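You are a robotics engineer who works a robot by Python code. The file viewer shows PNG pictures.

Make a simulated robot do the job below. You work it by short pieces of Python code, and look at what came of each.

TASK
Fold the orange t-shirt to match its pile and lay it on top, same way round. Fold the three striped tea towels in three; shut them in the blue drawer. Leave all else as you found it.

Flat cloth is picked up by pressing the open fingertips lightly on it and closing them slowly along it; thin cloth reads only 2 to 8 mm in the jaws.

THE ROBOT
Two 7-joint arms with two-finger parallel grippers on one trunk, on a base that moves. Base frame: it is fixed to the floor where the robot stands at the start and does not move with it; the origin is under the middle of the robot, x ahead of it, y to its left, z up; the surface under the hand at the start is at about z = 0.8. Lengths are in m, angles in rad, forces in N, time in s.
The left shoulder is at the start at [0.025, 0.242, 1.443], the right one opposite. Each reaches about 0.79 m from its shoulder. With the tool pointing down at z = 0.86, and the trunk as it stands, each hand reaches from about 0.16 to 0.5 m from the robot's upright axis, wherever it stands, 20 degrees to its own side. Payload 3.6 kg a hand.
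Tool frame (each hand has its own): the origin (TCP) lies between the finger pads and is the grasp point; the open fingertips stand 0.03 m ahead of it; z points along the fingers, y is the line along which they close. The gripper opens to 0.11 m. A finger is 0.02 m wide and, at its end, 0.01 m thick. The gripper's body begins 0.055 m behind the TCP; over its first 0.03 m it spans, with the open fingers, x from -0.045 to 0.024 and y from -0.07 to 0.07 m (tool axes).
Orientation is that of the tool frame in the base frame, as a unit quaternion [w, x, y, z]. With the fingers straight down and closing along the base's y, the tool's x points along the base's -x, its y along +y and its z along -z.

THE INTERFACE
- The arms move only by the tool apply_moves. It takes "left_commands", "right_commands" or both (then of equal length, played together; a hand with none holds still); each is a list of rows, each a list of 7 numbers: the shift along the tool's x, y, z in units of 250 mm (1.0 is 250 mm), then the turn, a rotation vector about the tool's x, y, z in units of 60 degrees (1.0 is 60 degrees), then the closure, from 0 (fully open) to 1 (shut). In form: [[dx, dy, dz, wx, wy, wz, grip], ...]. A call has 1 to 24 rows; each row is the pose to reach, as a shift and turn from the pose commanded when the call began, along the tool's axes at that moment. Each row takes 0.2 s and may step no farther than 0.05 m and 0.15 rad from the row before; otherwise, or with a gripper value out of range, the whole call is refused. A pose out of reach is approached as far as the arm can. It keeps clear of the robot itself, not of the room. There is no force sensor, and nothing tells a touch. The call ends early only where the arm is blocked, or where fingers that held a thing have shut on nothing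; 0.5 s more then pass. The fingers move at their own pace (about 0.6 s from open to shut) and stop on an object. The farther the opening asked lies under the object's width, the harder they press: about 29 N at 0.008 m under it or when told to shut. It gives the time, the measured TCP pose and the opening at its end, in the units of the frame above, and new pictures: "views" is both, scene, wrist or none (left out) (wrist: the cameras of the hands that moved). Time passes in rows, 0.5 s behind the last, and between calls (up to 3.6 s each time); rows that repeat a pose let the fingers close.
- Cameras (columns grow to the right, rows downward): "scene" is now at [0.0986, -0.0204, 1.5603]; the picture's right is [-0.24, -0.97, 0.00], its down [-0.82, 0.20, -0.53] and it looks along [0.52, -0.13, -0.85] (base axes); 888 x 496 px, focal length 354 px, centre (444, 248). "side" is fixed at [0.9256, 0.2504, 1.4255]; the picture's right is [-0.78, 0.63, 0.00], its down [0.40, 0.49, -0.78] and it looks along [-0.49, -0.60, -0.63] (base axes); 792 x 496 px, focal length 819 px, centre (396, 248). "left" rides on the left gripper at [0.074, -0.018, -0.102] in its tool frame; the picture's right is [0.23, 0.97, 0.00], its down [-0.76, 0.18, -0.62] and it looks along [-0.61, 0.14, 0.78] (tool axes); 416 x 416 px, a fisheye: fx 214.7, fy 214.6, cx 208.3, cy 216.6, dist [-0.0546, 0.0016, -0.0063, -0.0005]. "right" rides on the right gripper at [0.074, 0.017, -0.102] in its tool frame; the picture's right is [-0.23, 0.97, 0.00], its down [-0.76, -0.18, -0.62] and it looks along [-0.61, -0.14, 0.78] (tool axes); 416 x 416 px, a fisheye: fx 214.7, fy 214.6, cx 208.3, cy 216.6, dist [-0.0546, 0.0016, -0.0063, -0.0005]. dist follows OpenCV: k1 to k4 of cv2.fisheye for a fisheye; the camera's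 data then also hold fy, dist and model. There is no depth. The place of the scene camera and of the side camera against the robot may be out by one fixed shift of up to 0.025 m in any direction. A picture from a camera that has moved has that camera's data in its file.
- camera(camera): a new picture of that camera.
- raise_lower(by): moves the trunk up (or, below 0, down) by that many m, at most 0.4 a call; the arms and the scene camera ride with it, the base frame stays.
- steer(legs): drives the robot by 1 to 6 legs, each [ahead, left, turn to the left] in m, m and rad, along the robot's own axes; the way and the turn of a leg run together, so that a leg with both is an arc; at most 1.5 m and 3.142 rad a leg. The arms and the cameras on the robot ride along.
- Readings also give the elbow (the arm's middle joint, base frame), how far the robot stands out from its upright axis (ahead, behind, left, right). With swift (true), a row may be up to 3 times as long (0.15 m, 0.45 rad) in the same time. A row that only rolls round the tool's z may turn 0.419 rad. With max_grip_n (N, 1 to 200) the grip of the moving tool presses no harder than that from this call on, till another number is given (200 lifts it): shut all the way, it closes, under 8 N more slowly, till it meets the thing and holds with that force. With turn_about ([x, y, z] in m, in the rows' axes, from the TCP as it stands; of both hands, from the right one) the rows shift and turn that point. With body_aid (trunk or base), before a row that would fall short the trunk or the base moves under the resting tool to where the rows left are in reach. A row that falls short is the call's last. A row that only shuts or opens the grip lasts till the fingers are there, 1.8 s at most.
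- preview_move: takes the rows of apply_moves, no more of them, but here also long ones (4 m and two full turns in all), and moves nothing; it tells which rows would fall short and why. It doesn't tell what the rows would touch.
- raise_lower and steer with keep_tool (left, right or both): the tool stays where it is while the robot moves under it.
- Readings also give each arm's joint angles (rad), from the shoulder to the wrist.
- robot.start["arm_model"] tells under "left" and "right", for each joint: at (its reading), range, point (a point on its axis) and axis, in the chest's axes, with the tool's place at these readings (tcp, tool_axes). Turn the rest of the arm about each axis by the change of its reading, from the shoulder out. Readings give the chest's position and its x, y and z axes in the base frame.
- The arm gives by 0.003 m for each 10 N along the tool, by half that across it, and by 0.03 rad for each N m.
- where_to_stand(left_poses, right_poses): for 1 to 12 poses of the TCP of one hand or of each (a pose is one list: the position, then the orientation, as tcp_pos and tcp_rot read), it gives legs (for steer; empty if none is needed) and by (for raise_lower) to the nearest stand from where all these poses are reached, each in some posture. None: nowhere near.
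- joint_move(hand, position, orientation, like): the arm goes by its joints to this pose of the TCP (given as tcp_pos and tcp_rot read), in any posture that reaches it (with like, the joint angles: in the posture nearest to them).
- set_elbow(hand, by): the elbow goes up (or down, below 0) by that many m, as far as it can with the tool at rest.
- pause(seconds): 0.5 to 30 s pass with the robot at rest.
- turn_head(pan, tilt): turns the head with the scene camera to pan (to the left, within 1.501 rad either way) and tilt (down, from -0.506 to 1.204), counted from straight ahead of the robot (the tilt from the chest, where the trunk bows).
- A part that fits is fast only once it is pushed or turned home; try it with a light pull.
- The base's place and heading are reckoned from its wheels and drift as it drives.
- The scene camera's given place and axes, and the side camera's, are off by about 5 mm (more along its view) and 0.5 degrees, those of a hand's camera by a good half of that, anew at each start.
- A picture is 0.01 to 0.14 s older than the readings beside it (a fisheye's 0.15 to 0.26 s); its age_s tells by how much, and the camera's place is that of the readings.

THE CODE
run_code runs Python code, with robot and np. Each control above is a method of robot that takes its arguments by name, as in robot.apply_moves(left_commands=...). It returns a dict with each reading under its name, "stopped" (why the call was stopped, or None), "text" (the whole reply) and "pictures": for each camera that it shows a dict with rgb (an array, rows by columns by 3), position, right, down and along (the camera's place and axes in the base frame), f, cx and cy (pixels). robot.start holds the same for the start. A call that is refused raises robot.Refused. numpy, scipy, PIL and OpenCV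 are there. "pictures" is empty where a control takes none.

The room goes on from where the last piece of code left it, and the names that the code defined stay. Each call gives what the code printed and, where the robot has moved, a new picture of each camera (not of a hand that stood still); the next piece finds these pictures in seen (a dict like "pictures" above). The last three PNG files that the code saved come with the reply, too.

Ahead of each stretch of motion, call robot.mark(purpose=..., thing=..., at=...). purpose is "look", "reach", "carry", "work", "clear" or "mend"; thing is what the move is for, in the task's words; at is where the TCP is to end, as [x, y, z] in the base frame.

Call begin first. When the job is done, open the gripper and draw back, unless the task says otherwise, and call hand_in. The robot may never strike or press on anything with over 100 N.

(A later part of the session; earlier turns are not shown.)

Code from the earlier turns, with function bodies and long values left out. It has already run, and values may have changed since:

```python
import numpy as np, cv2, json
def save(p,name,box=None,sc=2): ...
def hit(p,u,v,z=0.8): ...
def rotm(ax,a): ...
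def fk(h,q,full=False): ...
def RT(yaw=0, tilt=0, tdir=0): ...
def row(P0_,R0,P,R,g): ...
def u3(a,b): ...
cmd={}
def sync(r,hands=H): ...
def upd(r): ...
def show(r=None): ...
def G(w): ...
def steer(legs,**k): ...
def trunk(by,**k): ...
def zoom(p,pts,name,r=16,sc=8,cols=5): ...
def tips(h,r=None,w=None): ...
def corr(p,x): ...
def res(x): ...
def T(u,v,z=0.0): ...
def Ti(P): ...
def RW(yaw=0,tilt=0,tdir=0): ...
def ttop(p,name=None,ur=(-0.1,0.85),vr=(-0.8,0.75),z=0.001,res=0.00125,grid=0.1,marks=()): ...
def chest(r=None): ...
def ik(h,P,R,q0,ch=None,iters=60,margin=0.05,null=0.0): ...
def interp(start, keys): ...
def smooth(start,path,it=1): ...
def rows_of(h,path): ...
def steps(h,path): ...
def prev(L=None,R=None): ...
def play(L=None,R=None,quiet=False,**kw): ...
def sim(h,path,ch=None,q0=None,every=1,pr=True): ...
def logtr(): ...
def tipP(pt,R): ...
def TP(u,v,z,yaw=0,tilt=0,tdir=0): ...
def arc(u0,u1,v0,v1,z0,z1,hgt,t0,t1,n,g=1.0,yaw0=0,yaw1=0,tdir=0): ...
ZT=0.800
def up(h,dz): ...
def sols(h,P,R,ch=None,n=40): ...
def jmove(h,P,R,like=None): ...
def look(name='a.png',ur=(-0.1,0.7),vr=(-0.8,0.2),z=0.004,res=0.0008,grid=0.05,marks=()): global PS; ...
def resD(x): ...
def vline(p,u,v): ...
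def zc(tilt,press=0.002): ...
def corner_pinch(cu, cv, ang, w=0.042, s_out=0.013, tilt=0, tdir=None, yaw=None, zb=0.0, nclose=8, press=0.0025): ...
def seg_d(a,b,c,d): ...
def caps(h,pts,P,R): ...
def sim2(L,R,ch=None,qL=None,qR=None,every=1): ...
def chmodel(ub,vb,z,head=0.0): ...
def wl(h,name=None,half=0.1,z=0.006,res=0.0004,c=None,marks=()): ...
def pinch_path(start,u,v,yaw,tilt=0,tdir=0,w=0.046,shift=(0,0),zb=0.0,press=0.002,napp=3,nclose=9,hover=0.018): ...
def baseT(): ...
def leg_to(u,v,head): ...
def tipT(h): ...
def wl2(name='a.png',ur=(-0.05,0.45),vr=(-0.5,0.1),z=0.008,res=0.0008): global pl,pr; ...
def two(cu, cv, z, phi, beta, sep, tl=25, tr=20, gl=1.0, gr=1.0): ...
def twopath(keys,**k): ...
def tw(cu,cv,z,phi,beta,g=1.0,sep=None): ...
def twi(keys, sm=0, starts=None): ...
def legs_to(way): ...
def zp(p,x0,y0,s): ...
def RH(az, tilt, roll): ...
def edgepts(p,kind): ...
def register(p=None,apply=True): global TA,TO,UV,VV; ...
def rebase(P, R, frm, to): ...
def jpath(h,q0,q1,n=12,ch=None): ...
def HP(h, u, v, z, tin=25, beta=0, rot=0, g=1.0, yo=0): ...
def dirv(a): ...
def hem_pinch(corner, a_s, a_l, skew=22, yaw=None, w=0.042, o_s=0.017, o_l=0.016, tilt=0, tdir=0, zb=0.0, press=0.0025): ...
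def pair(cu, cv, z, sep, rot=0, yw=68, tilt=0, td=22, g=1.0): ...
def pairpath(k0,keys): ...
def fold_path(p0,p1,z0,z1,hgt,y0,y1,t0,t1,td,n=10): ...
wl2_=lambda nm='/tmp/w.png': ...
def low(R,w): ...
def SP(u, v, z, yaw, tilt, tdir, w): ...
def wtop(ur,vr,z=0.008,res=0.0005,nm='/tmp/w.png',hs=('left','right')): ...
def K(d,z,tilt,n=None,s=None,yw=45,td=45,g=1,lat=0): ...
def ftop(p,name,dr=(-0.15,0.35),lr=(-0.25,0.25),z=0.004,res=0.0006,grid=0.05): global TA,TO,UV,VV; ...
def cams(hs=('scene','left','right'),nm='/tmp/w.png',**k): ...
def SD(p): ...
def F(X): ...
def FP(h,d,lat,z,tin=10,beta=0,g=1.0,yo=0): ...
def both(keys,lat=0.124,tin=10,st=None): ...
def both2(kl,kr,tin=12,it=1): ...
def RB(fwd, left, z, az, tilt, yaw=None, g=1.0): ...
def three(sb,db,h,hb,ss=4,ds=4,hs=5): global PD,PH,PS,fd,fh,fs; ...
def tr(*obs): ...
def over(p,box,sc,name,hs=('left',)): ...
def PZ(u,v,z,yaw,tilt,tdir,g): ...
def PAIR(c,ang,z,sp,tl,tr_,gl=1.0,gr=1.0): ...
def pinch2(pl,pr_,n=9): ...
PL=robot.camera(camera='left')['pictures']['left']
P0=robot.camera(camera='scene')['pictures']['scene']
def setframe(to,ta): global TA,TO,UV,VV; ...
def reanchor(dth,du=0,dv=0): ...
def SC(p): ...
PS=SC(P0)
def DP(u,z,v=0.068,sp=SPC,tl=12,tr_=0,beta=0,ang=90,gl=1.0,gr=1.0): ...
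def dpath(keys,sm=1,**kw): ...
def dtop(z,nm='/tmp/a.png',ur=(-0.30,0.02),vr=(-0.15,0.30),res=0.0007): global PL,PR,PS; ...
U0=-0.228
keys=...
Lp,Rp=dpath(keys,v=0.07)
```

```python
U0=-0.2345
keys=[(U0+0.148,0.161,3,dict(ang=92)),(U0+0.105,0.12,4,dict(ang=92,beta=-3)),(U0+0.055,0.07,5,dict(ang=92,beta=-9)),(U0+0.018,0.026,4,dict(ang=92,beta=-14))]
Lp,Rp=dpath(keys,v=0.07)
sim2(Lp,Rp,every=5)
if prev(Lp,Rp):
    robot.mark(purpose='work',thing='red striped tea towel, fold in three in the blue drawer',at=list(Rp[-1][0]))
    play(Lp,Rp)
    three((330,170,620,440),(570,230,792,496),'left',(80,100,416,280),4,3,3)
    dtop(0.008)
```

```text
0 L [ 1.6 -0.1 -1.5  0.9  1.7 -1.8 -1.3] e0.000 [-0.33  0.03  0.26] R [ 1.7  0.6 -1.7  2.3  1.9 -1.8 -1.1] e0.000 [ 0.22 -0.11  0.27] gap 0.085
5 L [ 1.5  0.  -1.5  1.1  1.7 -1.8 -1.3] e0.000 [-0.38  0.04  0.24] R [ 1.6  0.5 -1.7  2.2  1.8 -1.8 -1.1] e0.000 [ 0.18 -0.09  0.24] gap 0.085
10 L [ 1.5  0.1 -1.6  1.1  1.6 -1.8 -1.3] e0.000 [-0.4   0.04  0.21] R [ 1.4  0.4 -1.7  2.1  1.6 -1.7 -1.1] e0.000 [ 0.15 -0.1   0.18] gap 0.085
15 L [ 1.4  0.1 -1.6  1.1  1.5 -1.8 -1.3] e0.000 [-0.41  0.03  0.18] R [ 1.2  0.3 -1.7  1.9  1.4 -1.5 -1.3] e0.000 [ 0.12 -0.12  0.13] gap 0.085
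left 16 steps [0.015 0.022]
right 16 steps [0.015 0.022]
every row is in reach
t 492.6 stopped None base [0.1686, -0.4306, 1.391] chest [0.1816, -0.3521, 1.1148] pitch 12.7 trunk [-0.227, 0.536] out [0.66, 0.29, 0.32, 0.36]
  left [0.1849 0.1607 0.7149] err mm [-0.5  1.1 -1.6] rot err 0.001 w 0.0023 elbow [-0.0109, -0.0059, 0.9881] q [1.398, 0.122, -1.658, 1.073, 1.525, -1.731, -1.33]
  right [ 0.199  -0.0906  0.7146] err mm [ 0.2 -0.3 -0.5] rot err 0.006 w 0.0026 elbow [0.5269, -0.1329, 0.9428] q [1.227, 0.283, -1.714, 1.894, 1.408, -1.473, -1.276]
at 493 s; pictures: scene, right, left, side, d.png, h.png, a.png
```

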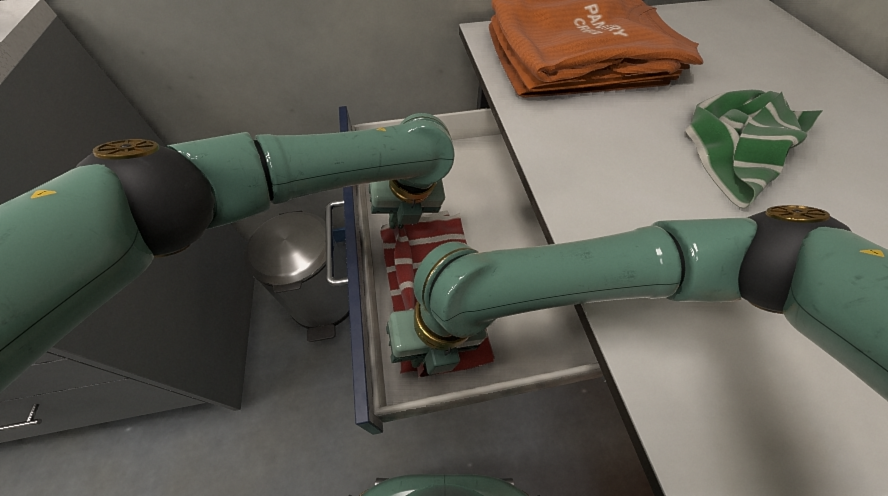

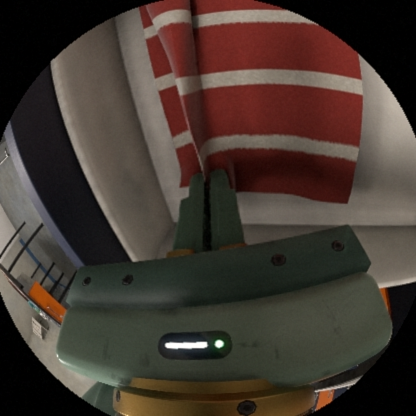

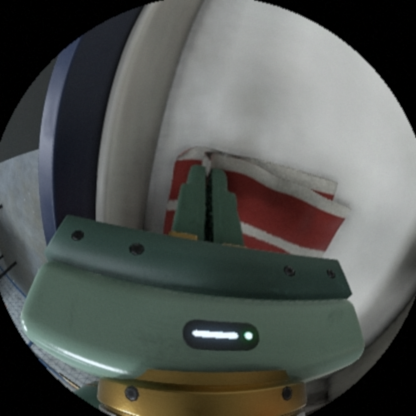

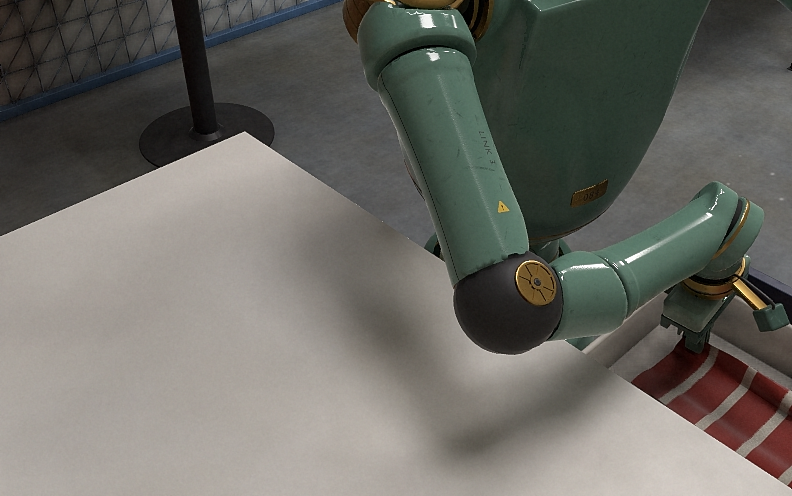

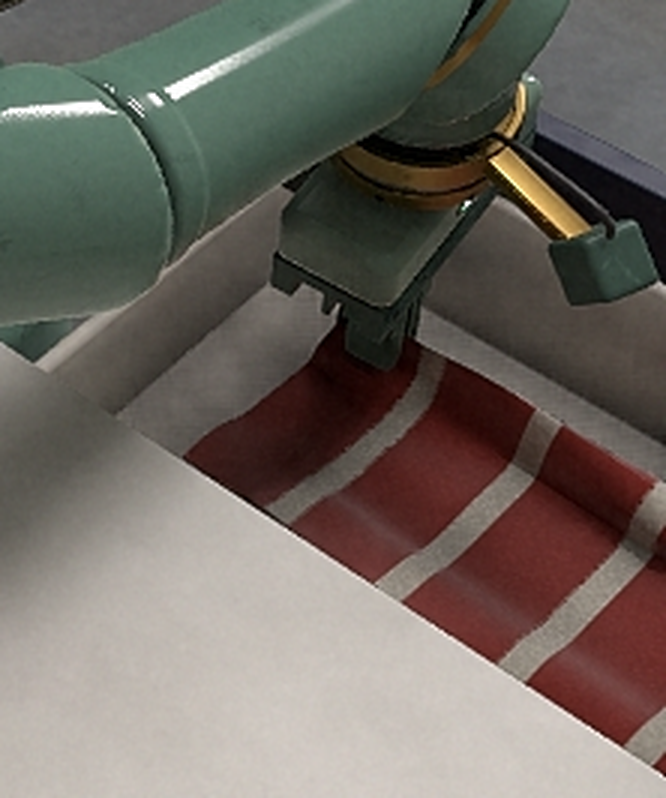

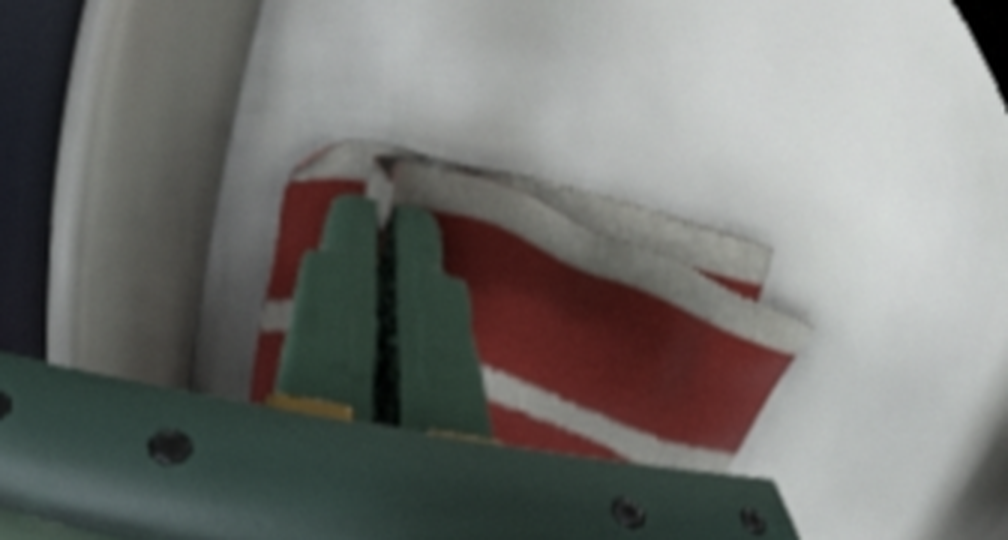

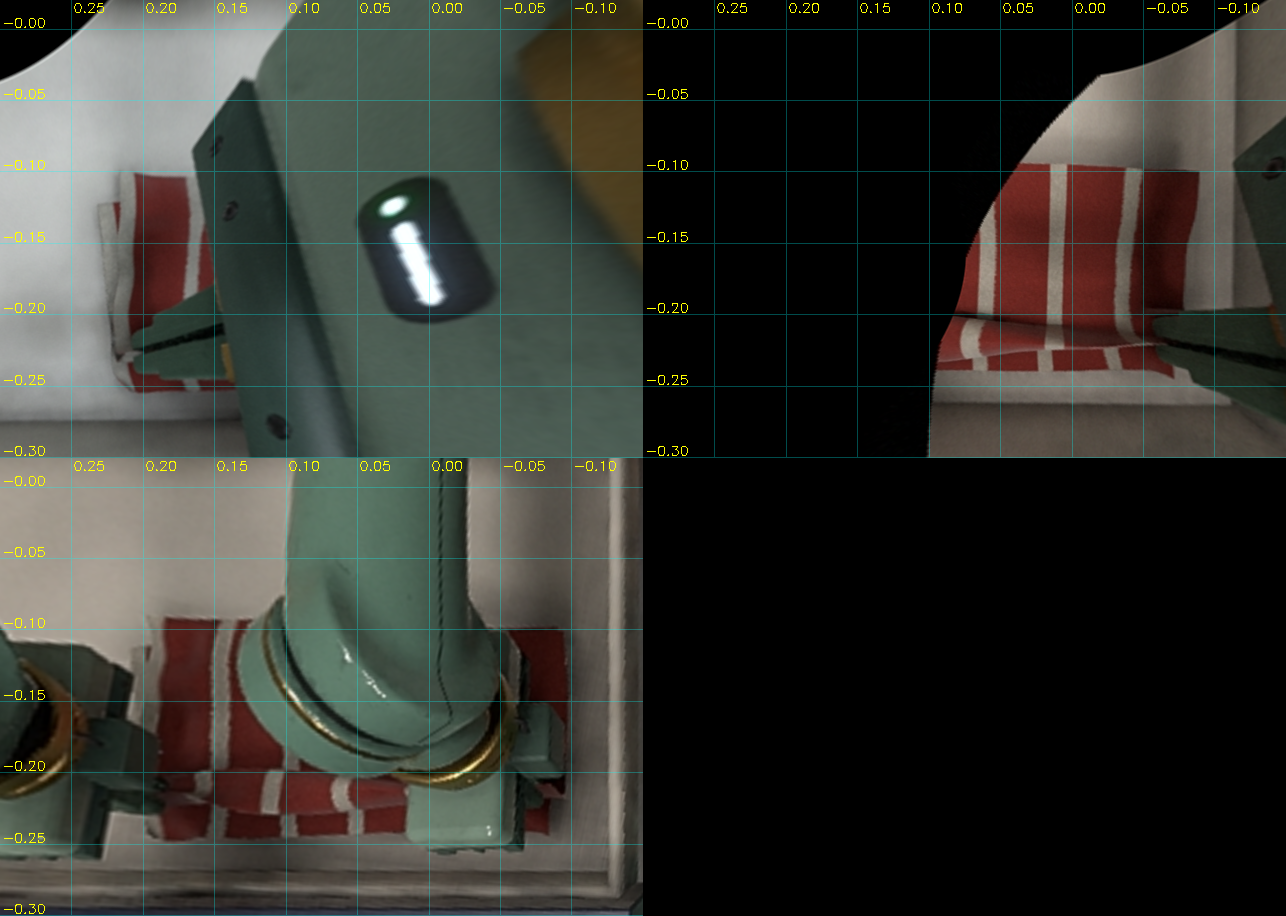

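```python
go=G(0.016)
o=dict(ang=92,beta=-14)
keys=[(U0+0.018,0.021,1,o),(U0+0.018,0.02,2,dict(o,gl=go,gr=go)),(U0+0.003,0.018,3,dict(o,gl=go,gr=go)),(U0+0.001,0.05,2,dict(o,gl=go,gr=go)),(U0+0.03,0.16,4,dict(ang=92,beta=-5,gl=G(0.042),gr=G(0.042)))]
Lp,Rp=dpath(keys,sm=0,v=0.07)
if prev(Lp,Rp):
    robot.mark(purpose='clear',thing='red striped tea towel',at=list(Rp[-1][0]))
    play(Lp,Rp)
    three((330,170,620,440),(570,230,792,496),'left',(80,60,380,280),4,3,3)
    dtop(0.008)
```

```text
left 12 steps [0.028 0.039]
right 12 steps [0.028 0.039]
every row is in reach
t 496.3 stopped None base [0.1686, -0.4307, 1.391] chest [0.1814, -0.352, 1.114] pitch 12.8 trunk [-0.227, 0.536] out [0.66, 0.29, 0.36, 0.34]
  left [0.1922 0.161  0.8499] err mm [-0.7  1.3 -1.4] rot err 0.003 w 0.0422 elbow [-0.0587, 0.018, 1.0589] q [1.625, 0.29, -1.564, 1.415, 1.789, -1.878, -1.18]
  right [ 0.2062 -0.0907  0.8497] err mm [ 0.  -0.5 -0.2] rot err 0.007 w 0.0422 elbow [0.5112, -0.0809, 1.052] q [1.614, 0.204, -1.658, 2.072, 1.901, -1.763, -0.949]
at 496 s; pictures: scene, right, left, side, d.png, h.png, a.png
```

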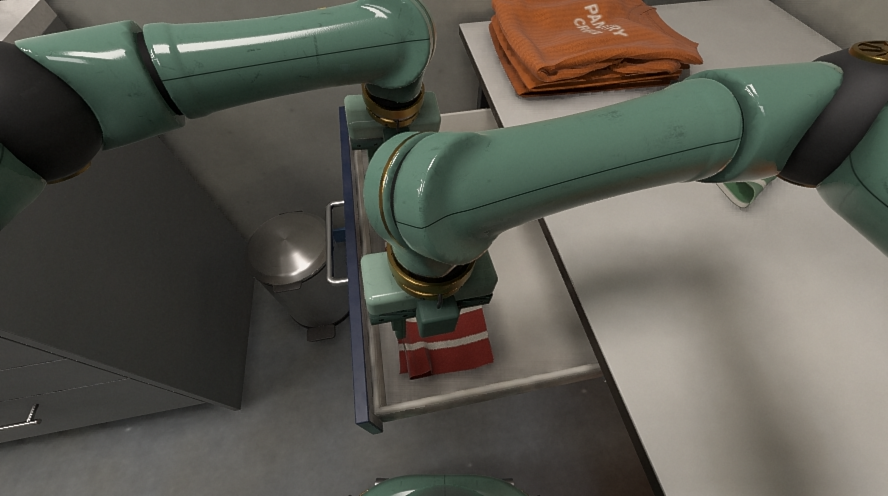

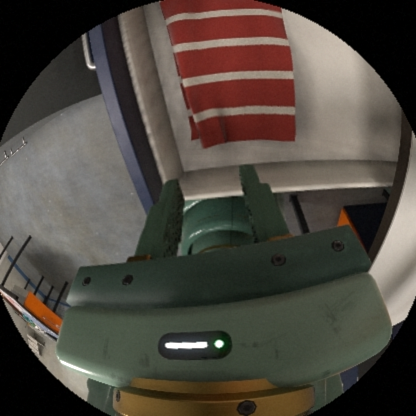

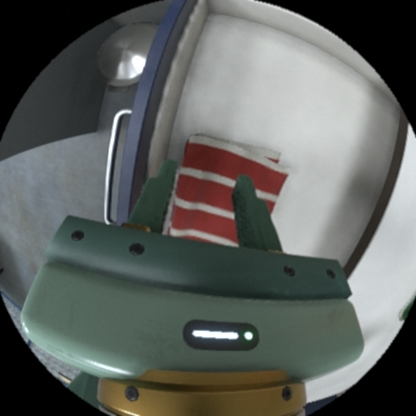

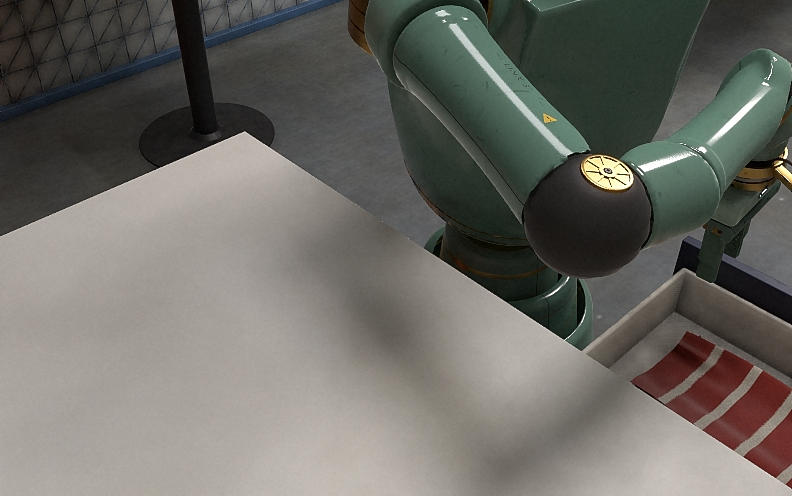

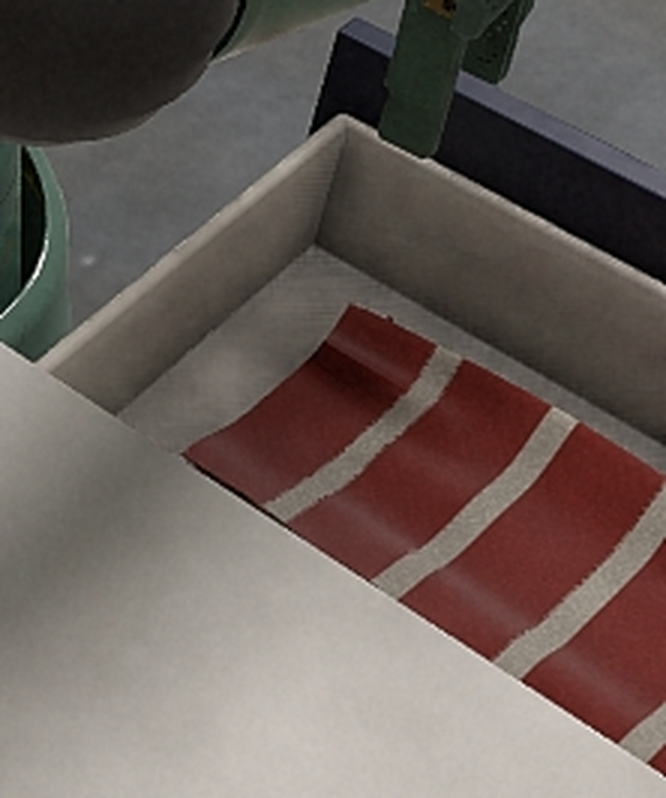

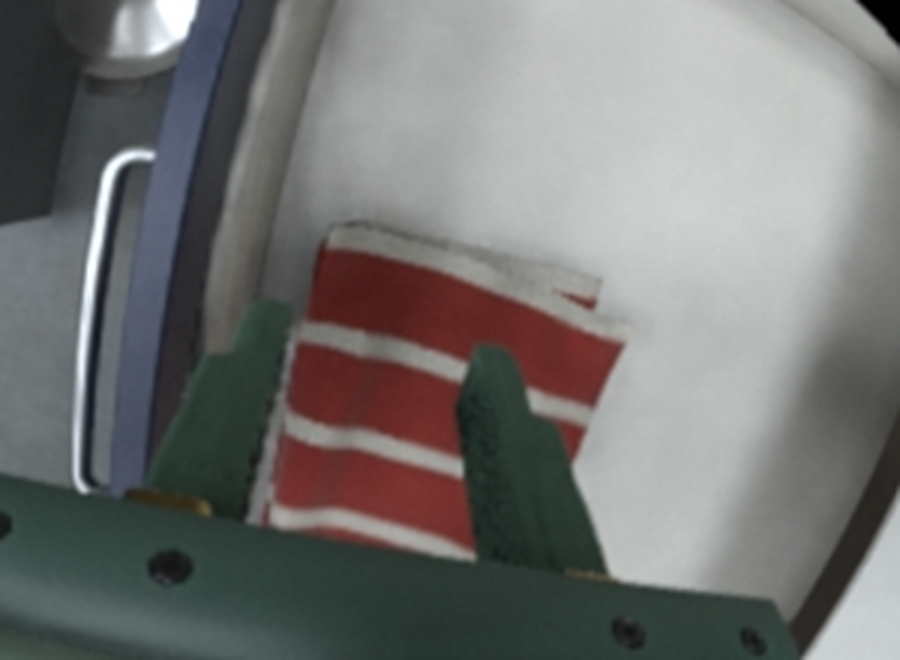

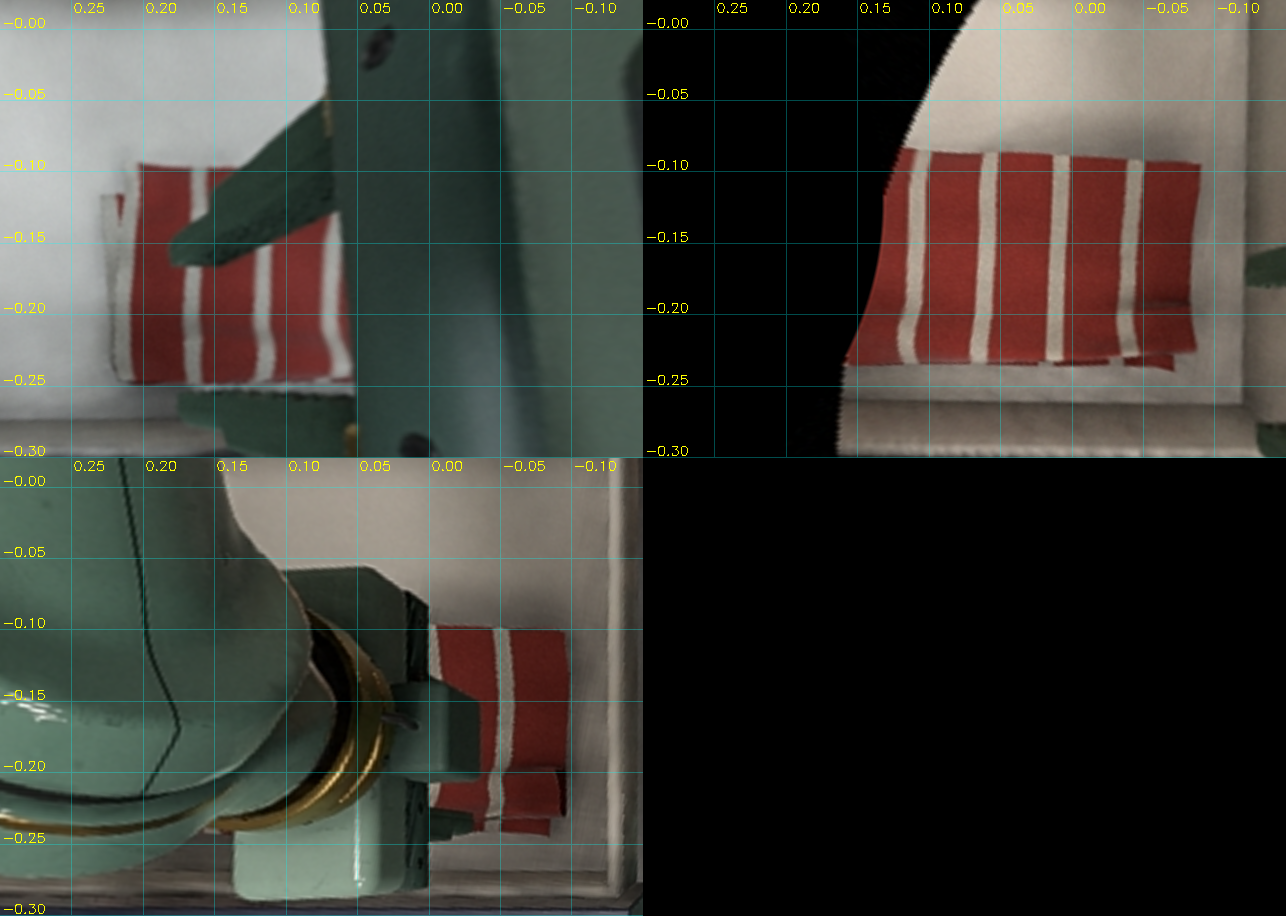

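```python
robot.mark(purpose='clear',thing='blue drawer',at=list(cmd['right'][0]+np.array([0,0,0.09])))
trunk(0.09)
robot.mark(purpose='look',thing='third striped tea towel',at=list(cmd['right'][0]))
r=robot.turn_head(pan=1.4,tilt=0.3); upd(r)
PB=robot.camera(camera='scene')['pictures']['scene']; save(PB,'/tmp/s.png',None,1.8)
```

```text
t 497.9 stopped None base [0.1686, -0.4306, 1.391] chest [0.1763, -0.3824, 1.2042] pitch 7.7 trunk [-0.317, 0.446] out [0.66, 0.29, 0.35, 0.34]
  left [0.1925 0.162  0.9387] err mm [0. 0. 0.] rot err 0.0 w 0.0422 elbow [-0.043, -0.017, 1.1299] q [1.456, 0.216, -1.417, 1.227, 1.71, -1.937, -1.304]
  right [ 0.206  -0.089   0.9384] err mm [0. 0. 0.] rot err 0.0 w 0.0422 elbow [0.5049, -0.1071, 1.1829] q [1.663, 0.199, -1.775, 1.967, 1.915, -1.555, -1.131]
at 500 s; pictures: scene, right, left, side, s.png
```

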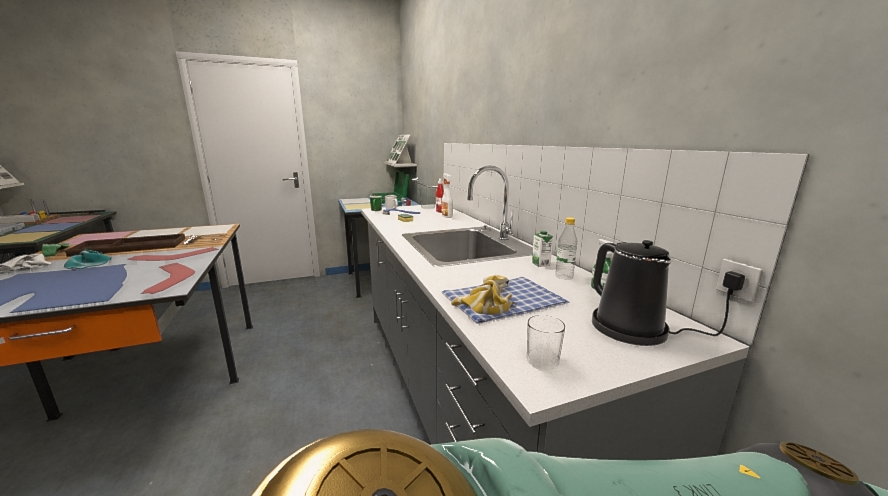

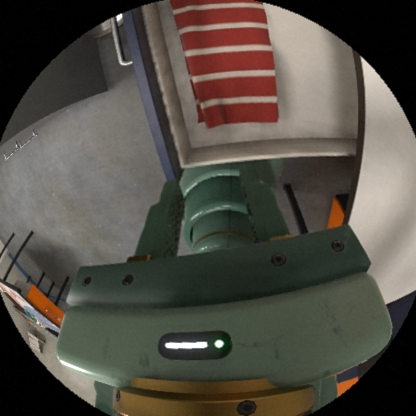

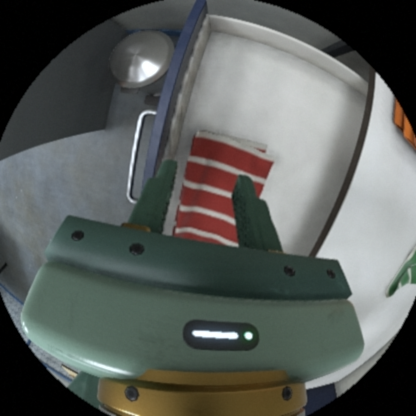

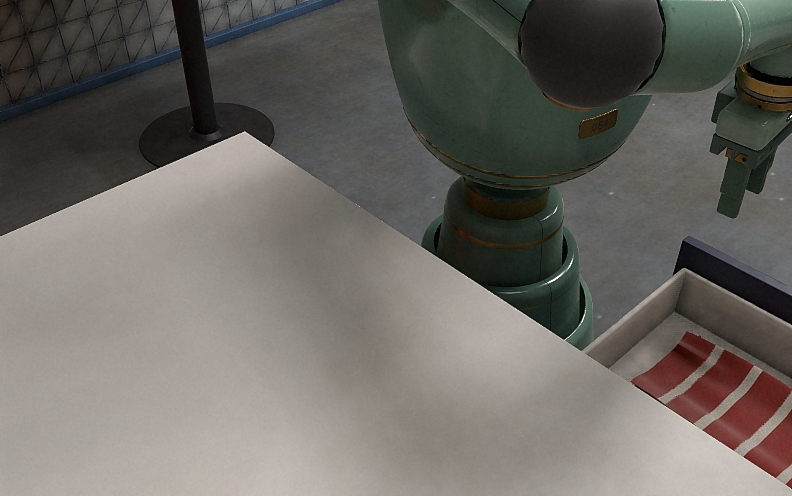

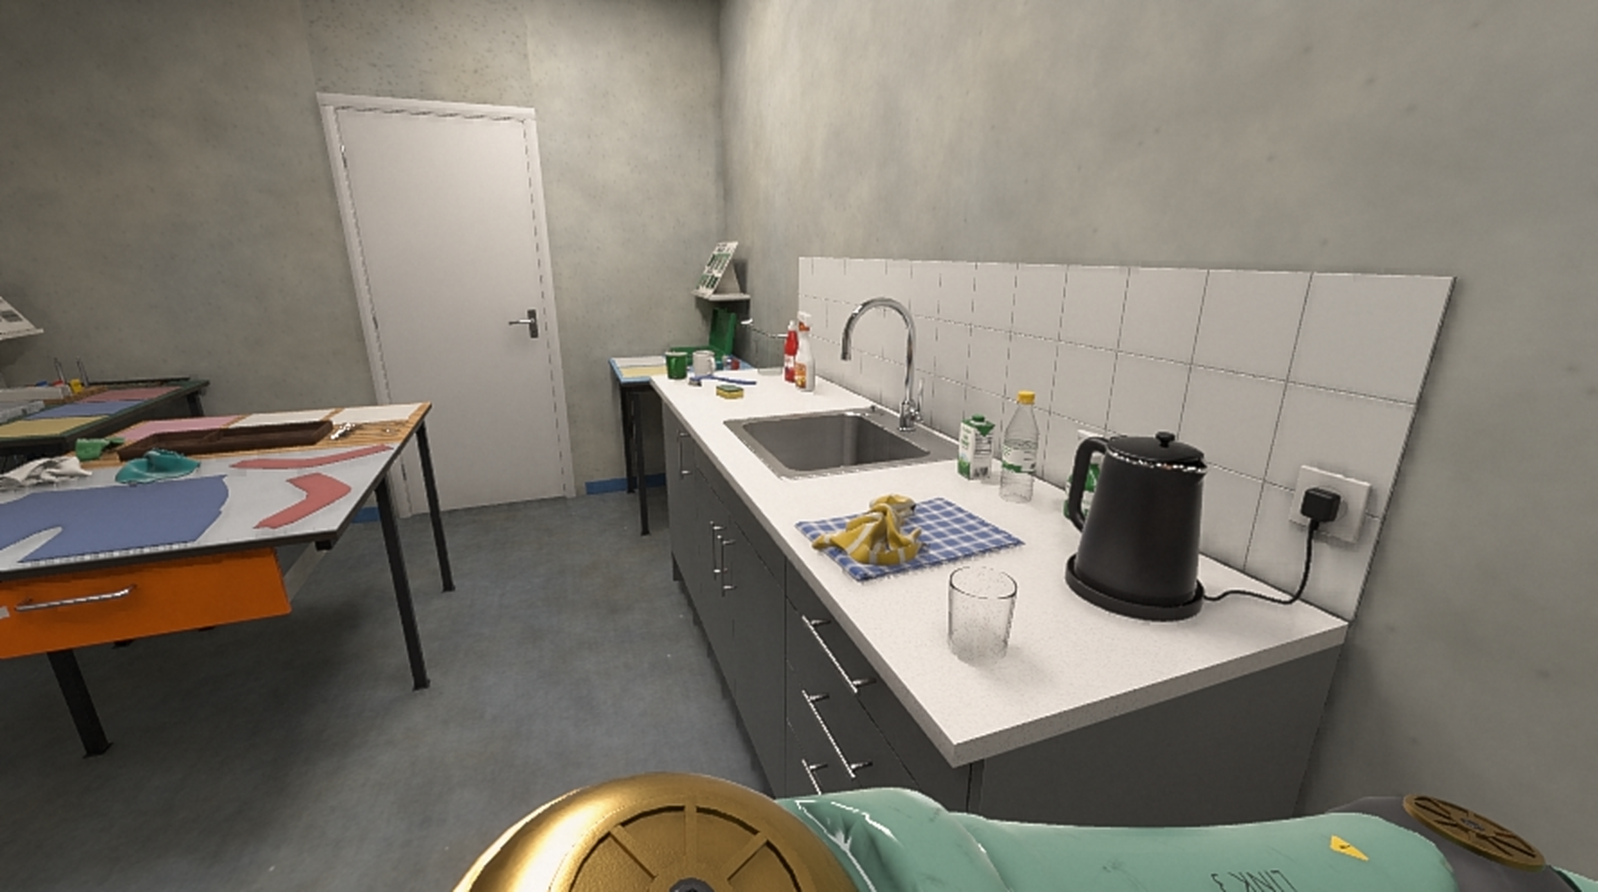

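```python
PBs=SC(PB); save(PB,'/tmp/s.png',(420,220,600,380),7); save(PB,'/tmp/t.png',(0,190,260,340),5)
ttop(PBs,'/tmp/a.png',(-2.0,-0.6),(-0.1,0.8),0.10,0.0014,0.1)
ttop(PBs,'/tmp/b.png',(-3.0,-0.4),(-1.6,0.8),-0.8,0.003,0.2)
print(Ti(PBs['position']))
```

```text
[-0.36070417 -0.28113258  0.5957012 ]
at 500 s; pictures: t.png, a.png, b.png
```

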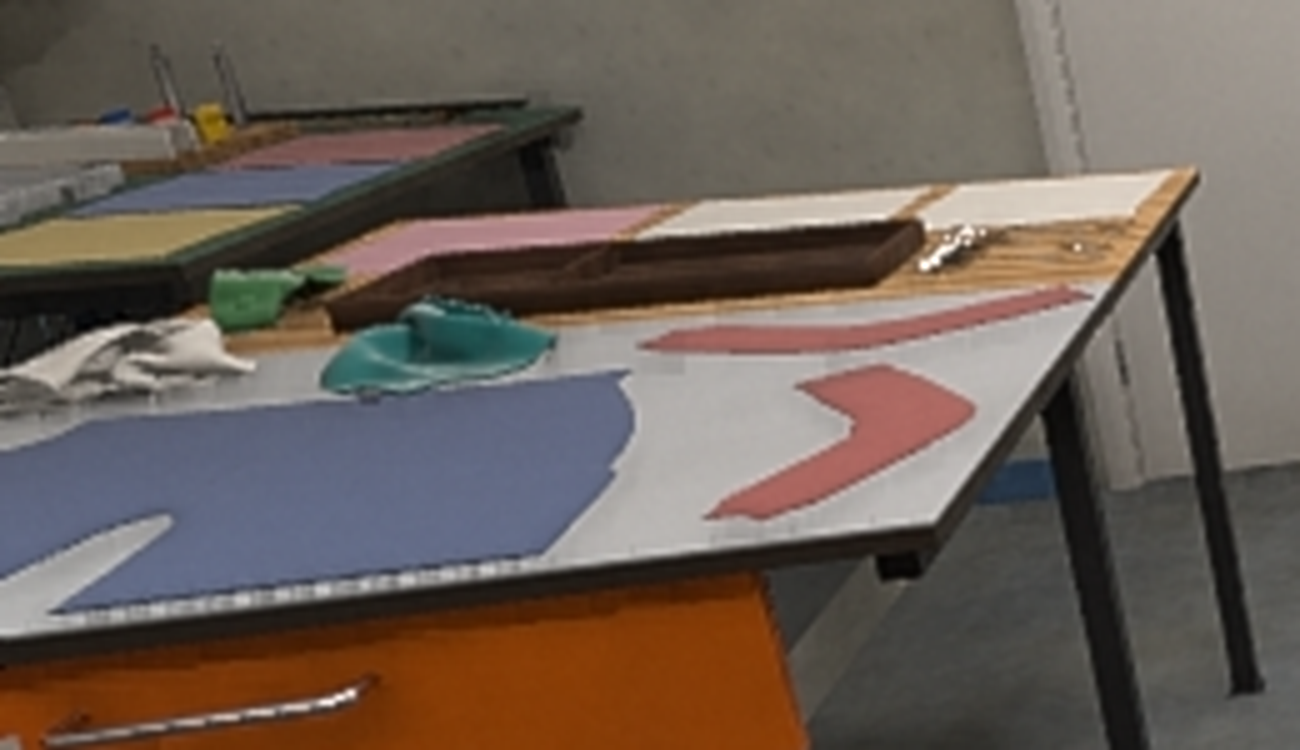

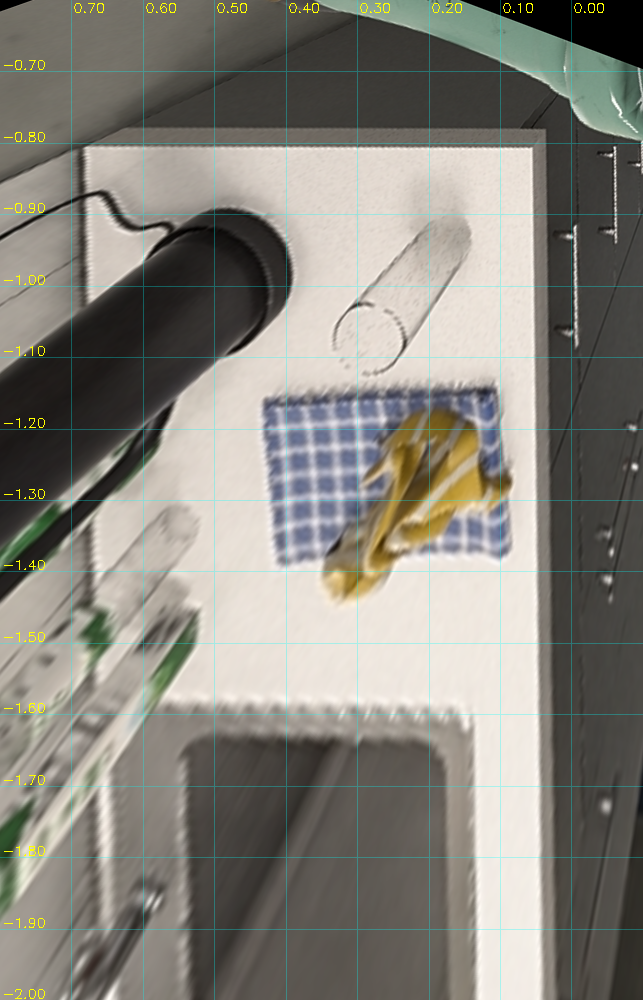

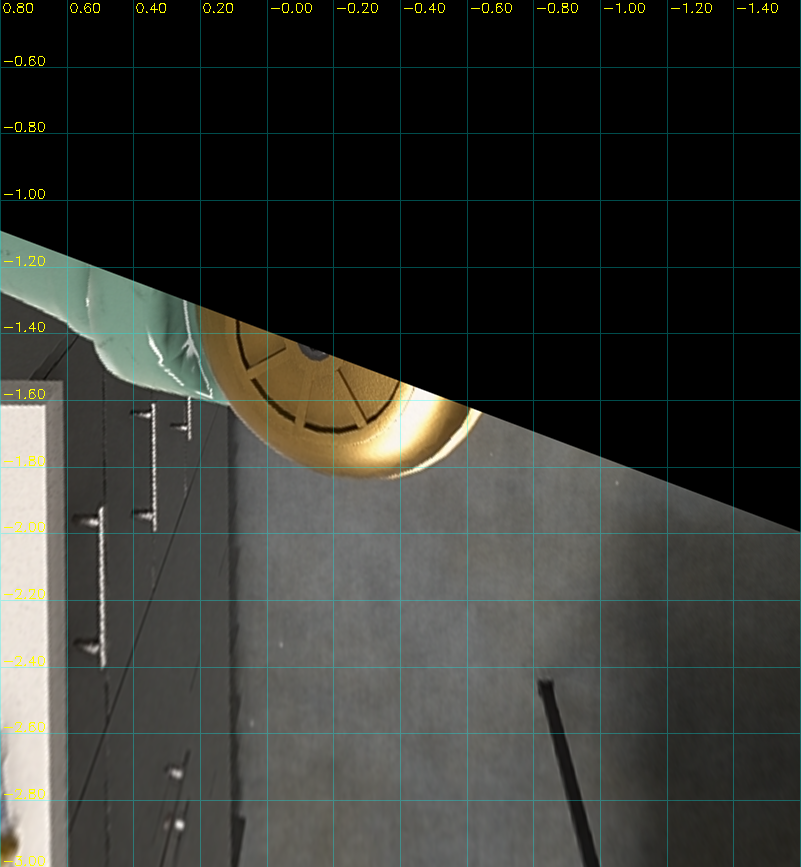

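```python
for nm,px,z in [('table corner',(186,295),0.0),('table edge left',(0,315),0.0),('table far',(239,224),0.0),('leg',(234,382),-0.8),('leg2',(249,328),-0.8),('leg3',(52,418),-0.8),('glass base',(543,358),0.1),('yellow corner',(452,302),0.11),('counter corner',(530,414),0.1)]:
    print(nm,Ti(hit(PBs,px[0],px[1],ZT+z)).round(2))
save(PB,'/tmp/s.png',(420,240,600,380),7)
```

```text
table corner [-1.9  -0.78  0.  ]
table edge left [-1.94 -1.34  0.  ]
table far [-3.13 -0.78  0.  ]
leg [-2.45 -0.83 -0.8 ]
leg2 [-3.11 -0.84 -0.8 ]
leg3 [-2.46 -1.67 -0.8 ]
glass base [-0.94  0.18  0.1 ]
yellow corner [-1.27  0.08  0.11]
counter corner [-0.8   0.06  0.1 ]
at 500 s; pictures: s.png
```

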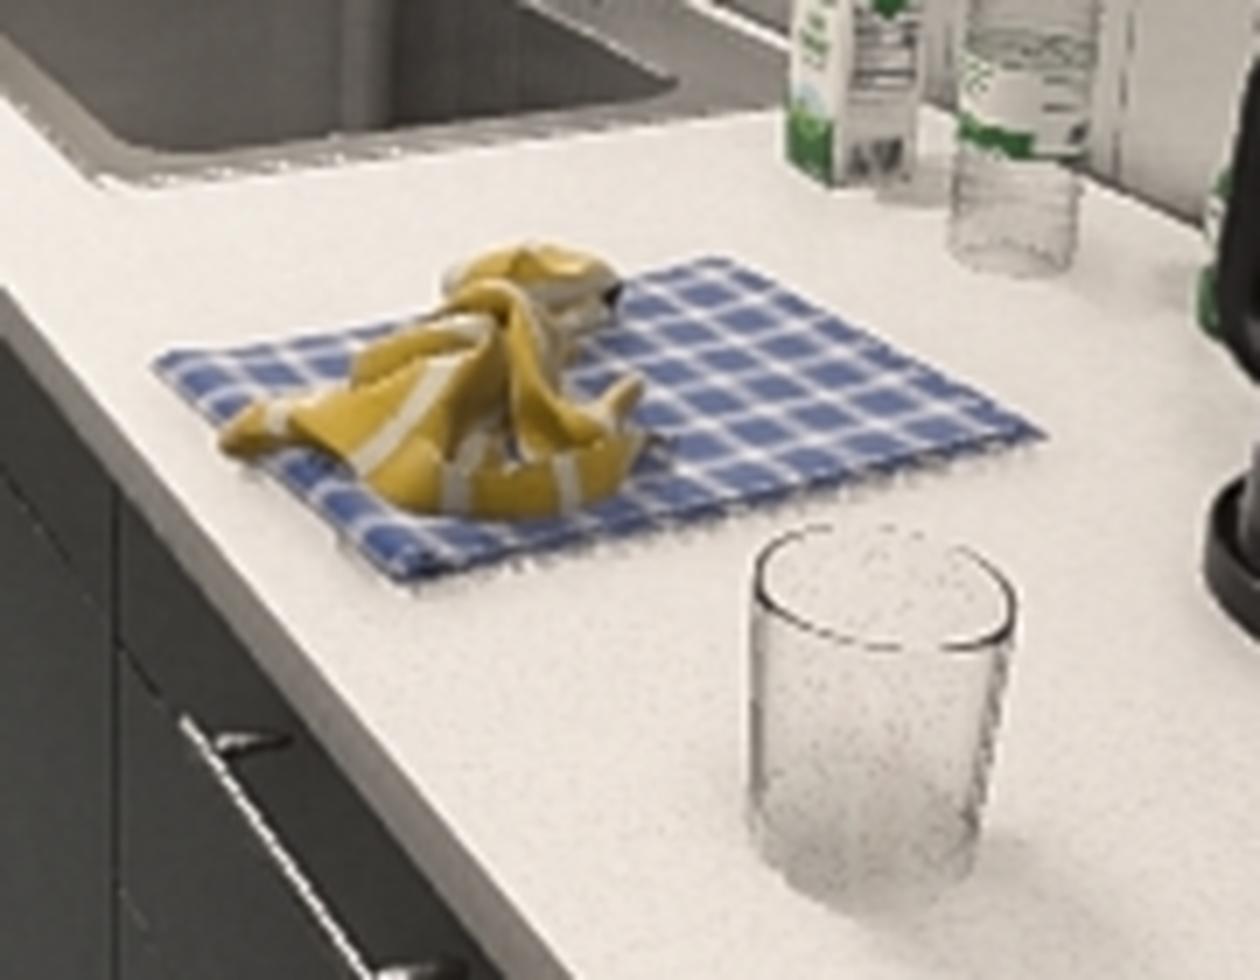

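```python
robot.mark(purpose='look',thing='green striped tea towel',at=list(cmd['right'][0]))
r=robot.turn_head(pan=0,tilt=0.85); upd(r)
PG=SC(robot.camera(camera='scene')['pictures']['scene']); save(PG,'/tmp/s.png',(620,150,820,330),6)
save(PS,'/tmp/t.png',(660,70,840,230),6)
```

```text
at 502 s; pictures: scene, side, s.png, t.png
```

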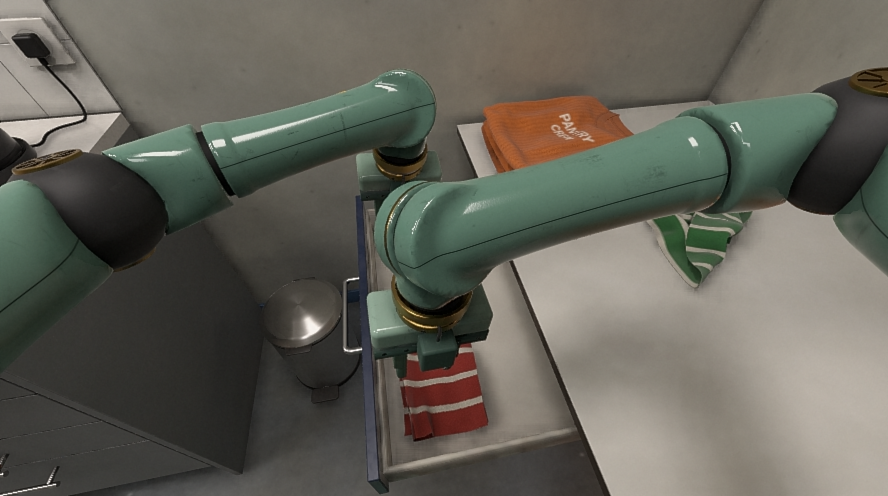

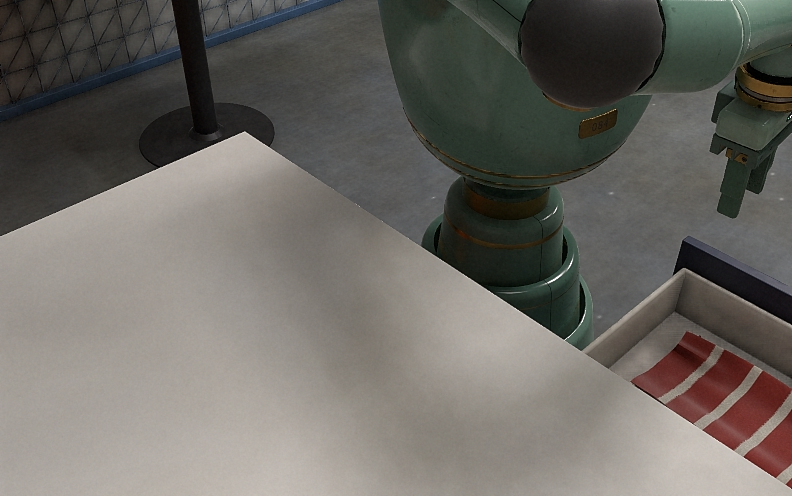

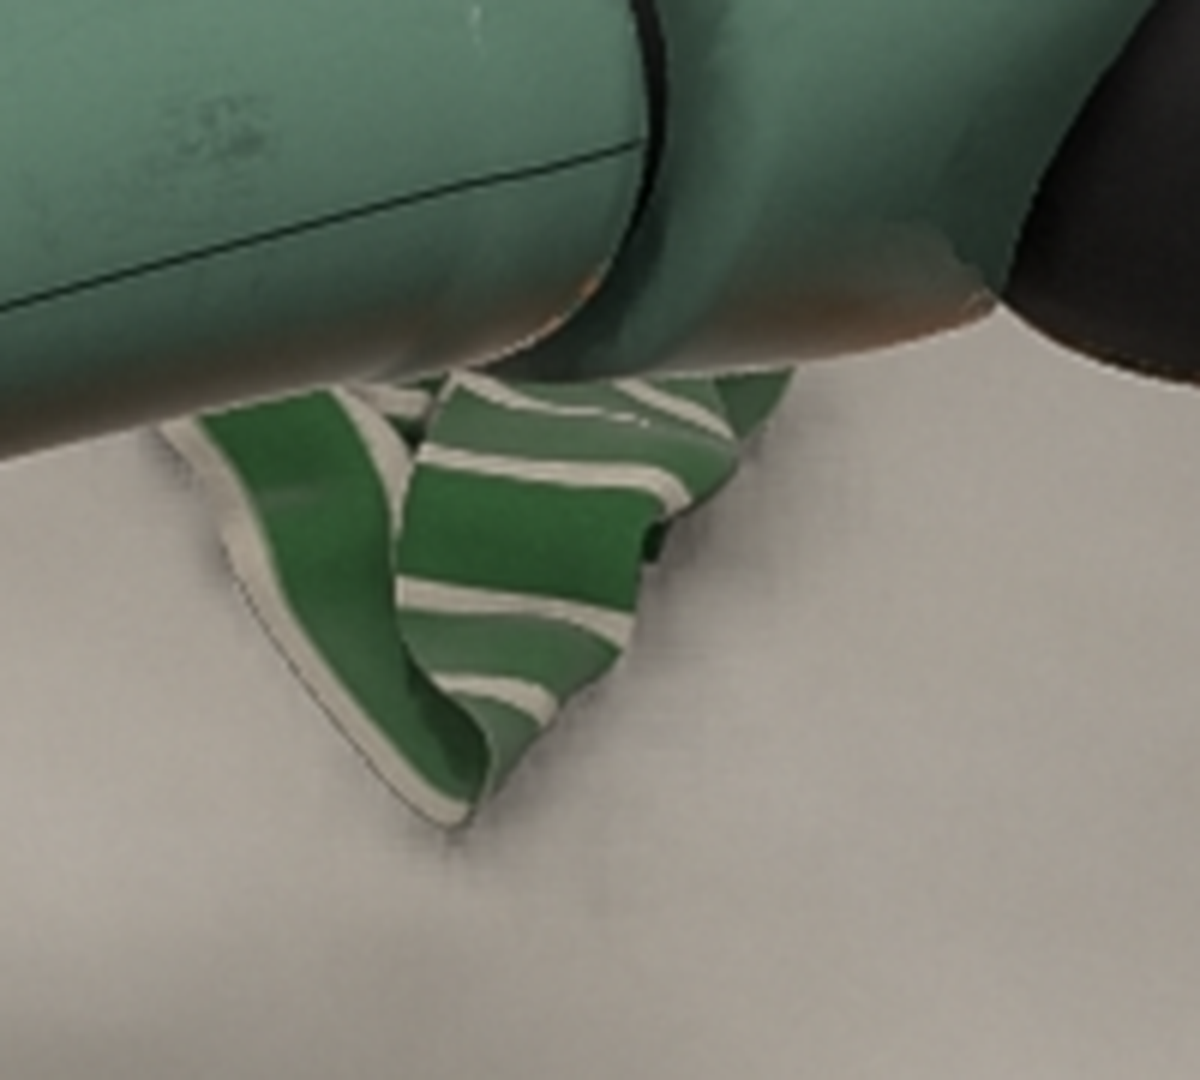

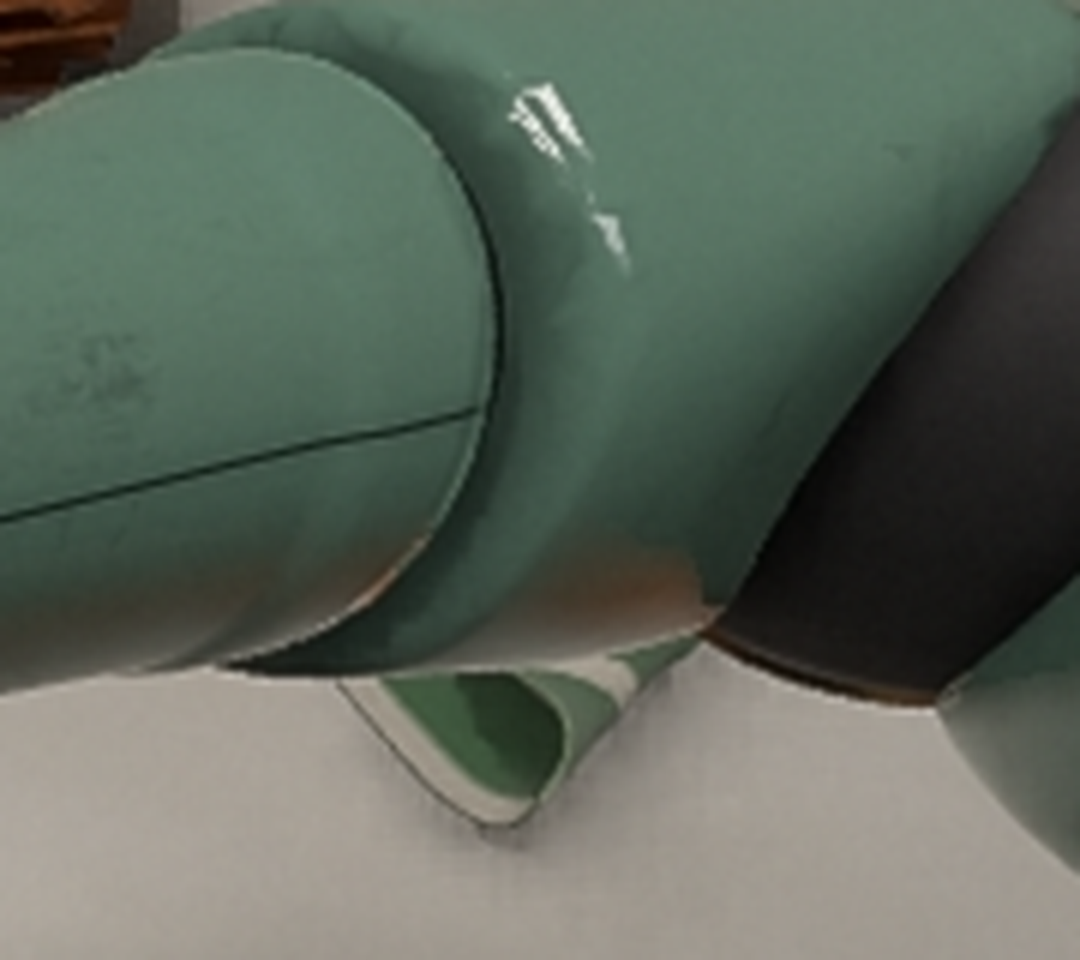

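```python
P0s=SC(P0); save(P0,'/tmp/s.png',(635,100,785,235),8)
ttop(P0s,'/tmp/a.png',(0.2,0.65),(-0.08,0.37),0.004,0.0005,0.05)
```

```text
at 502 s; pictures: s.png, a.png
```

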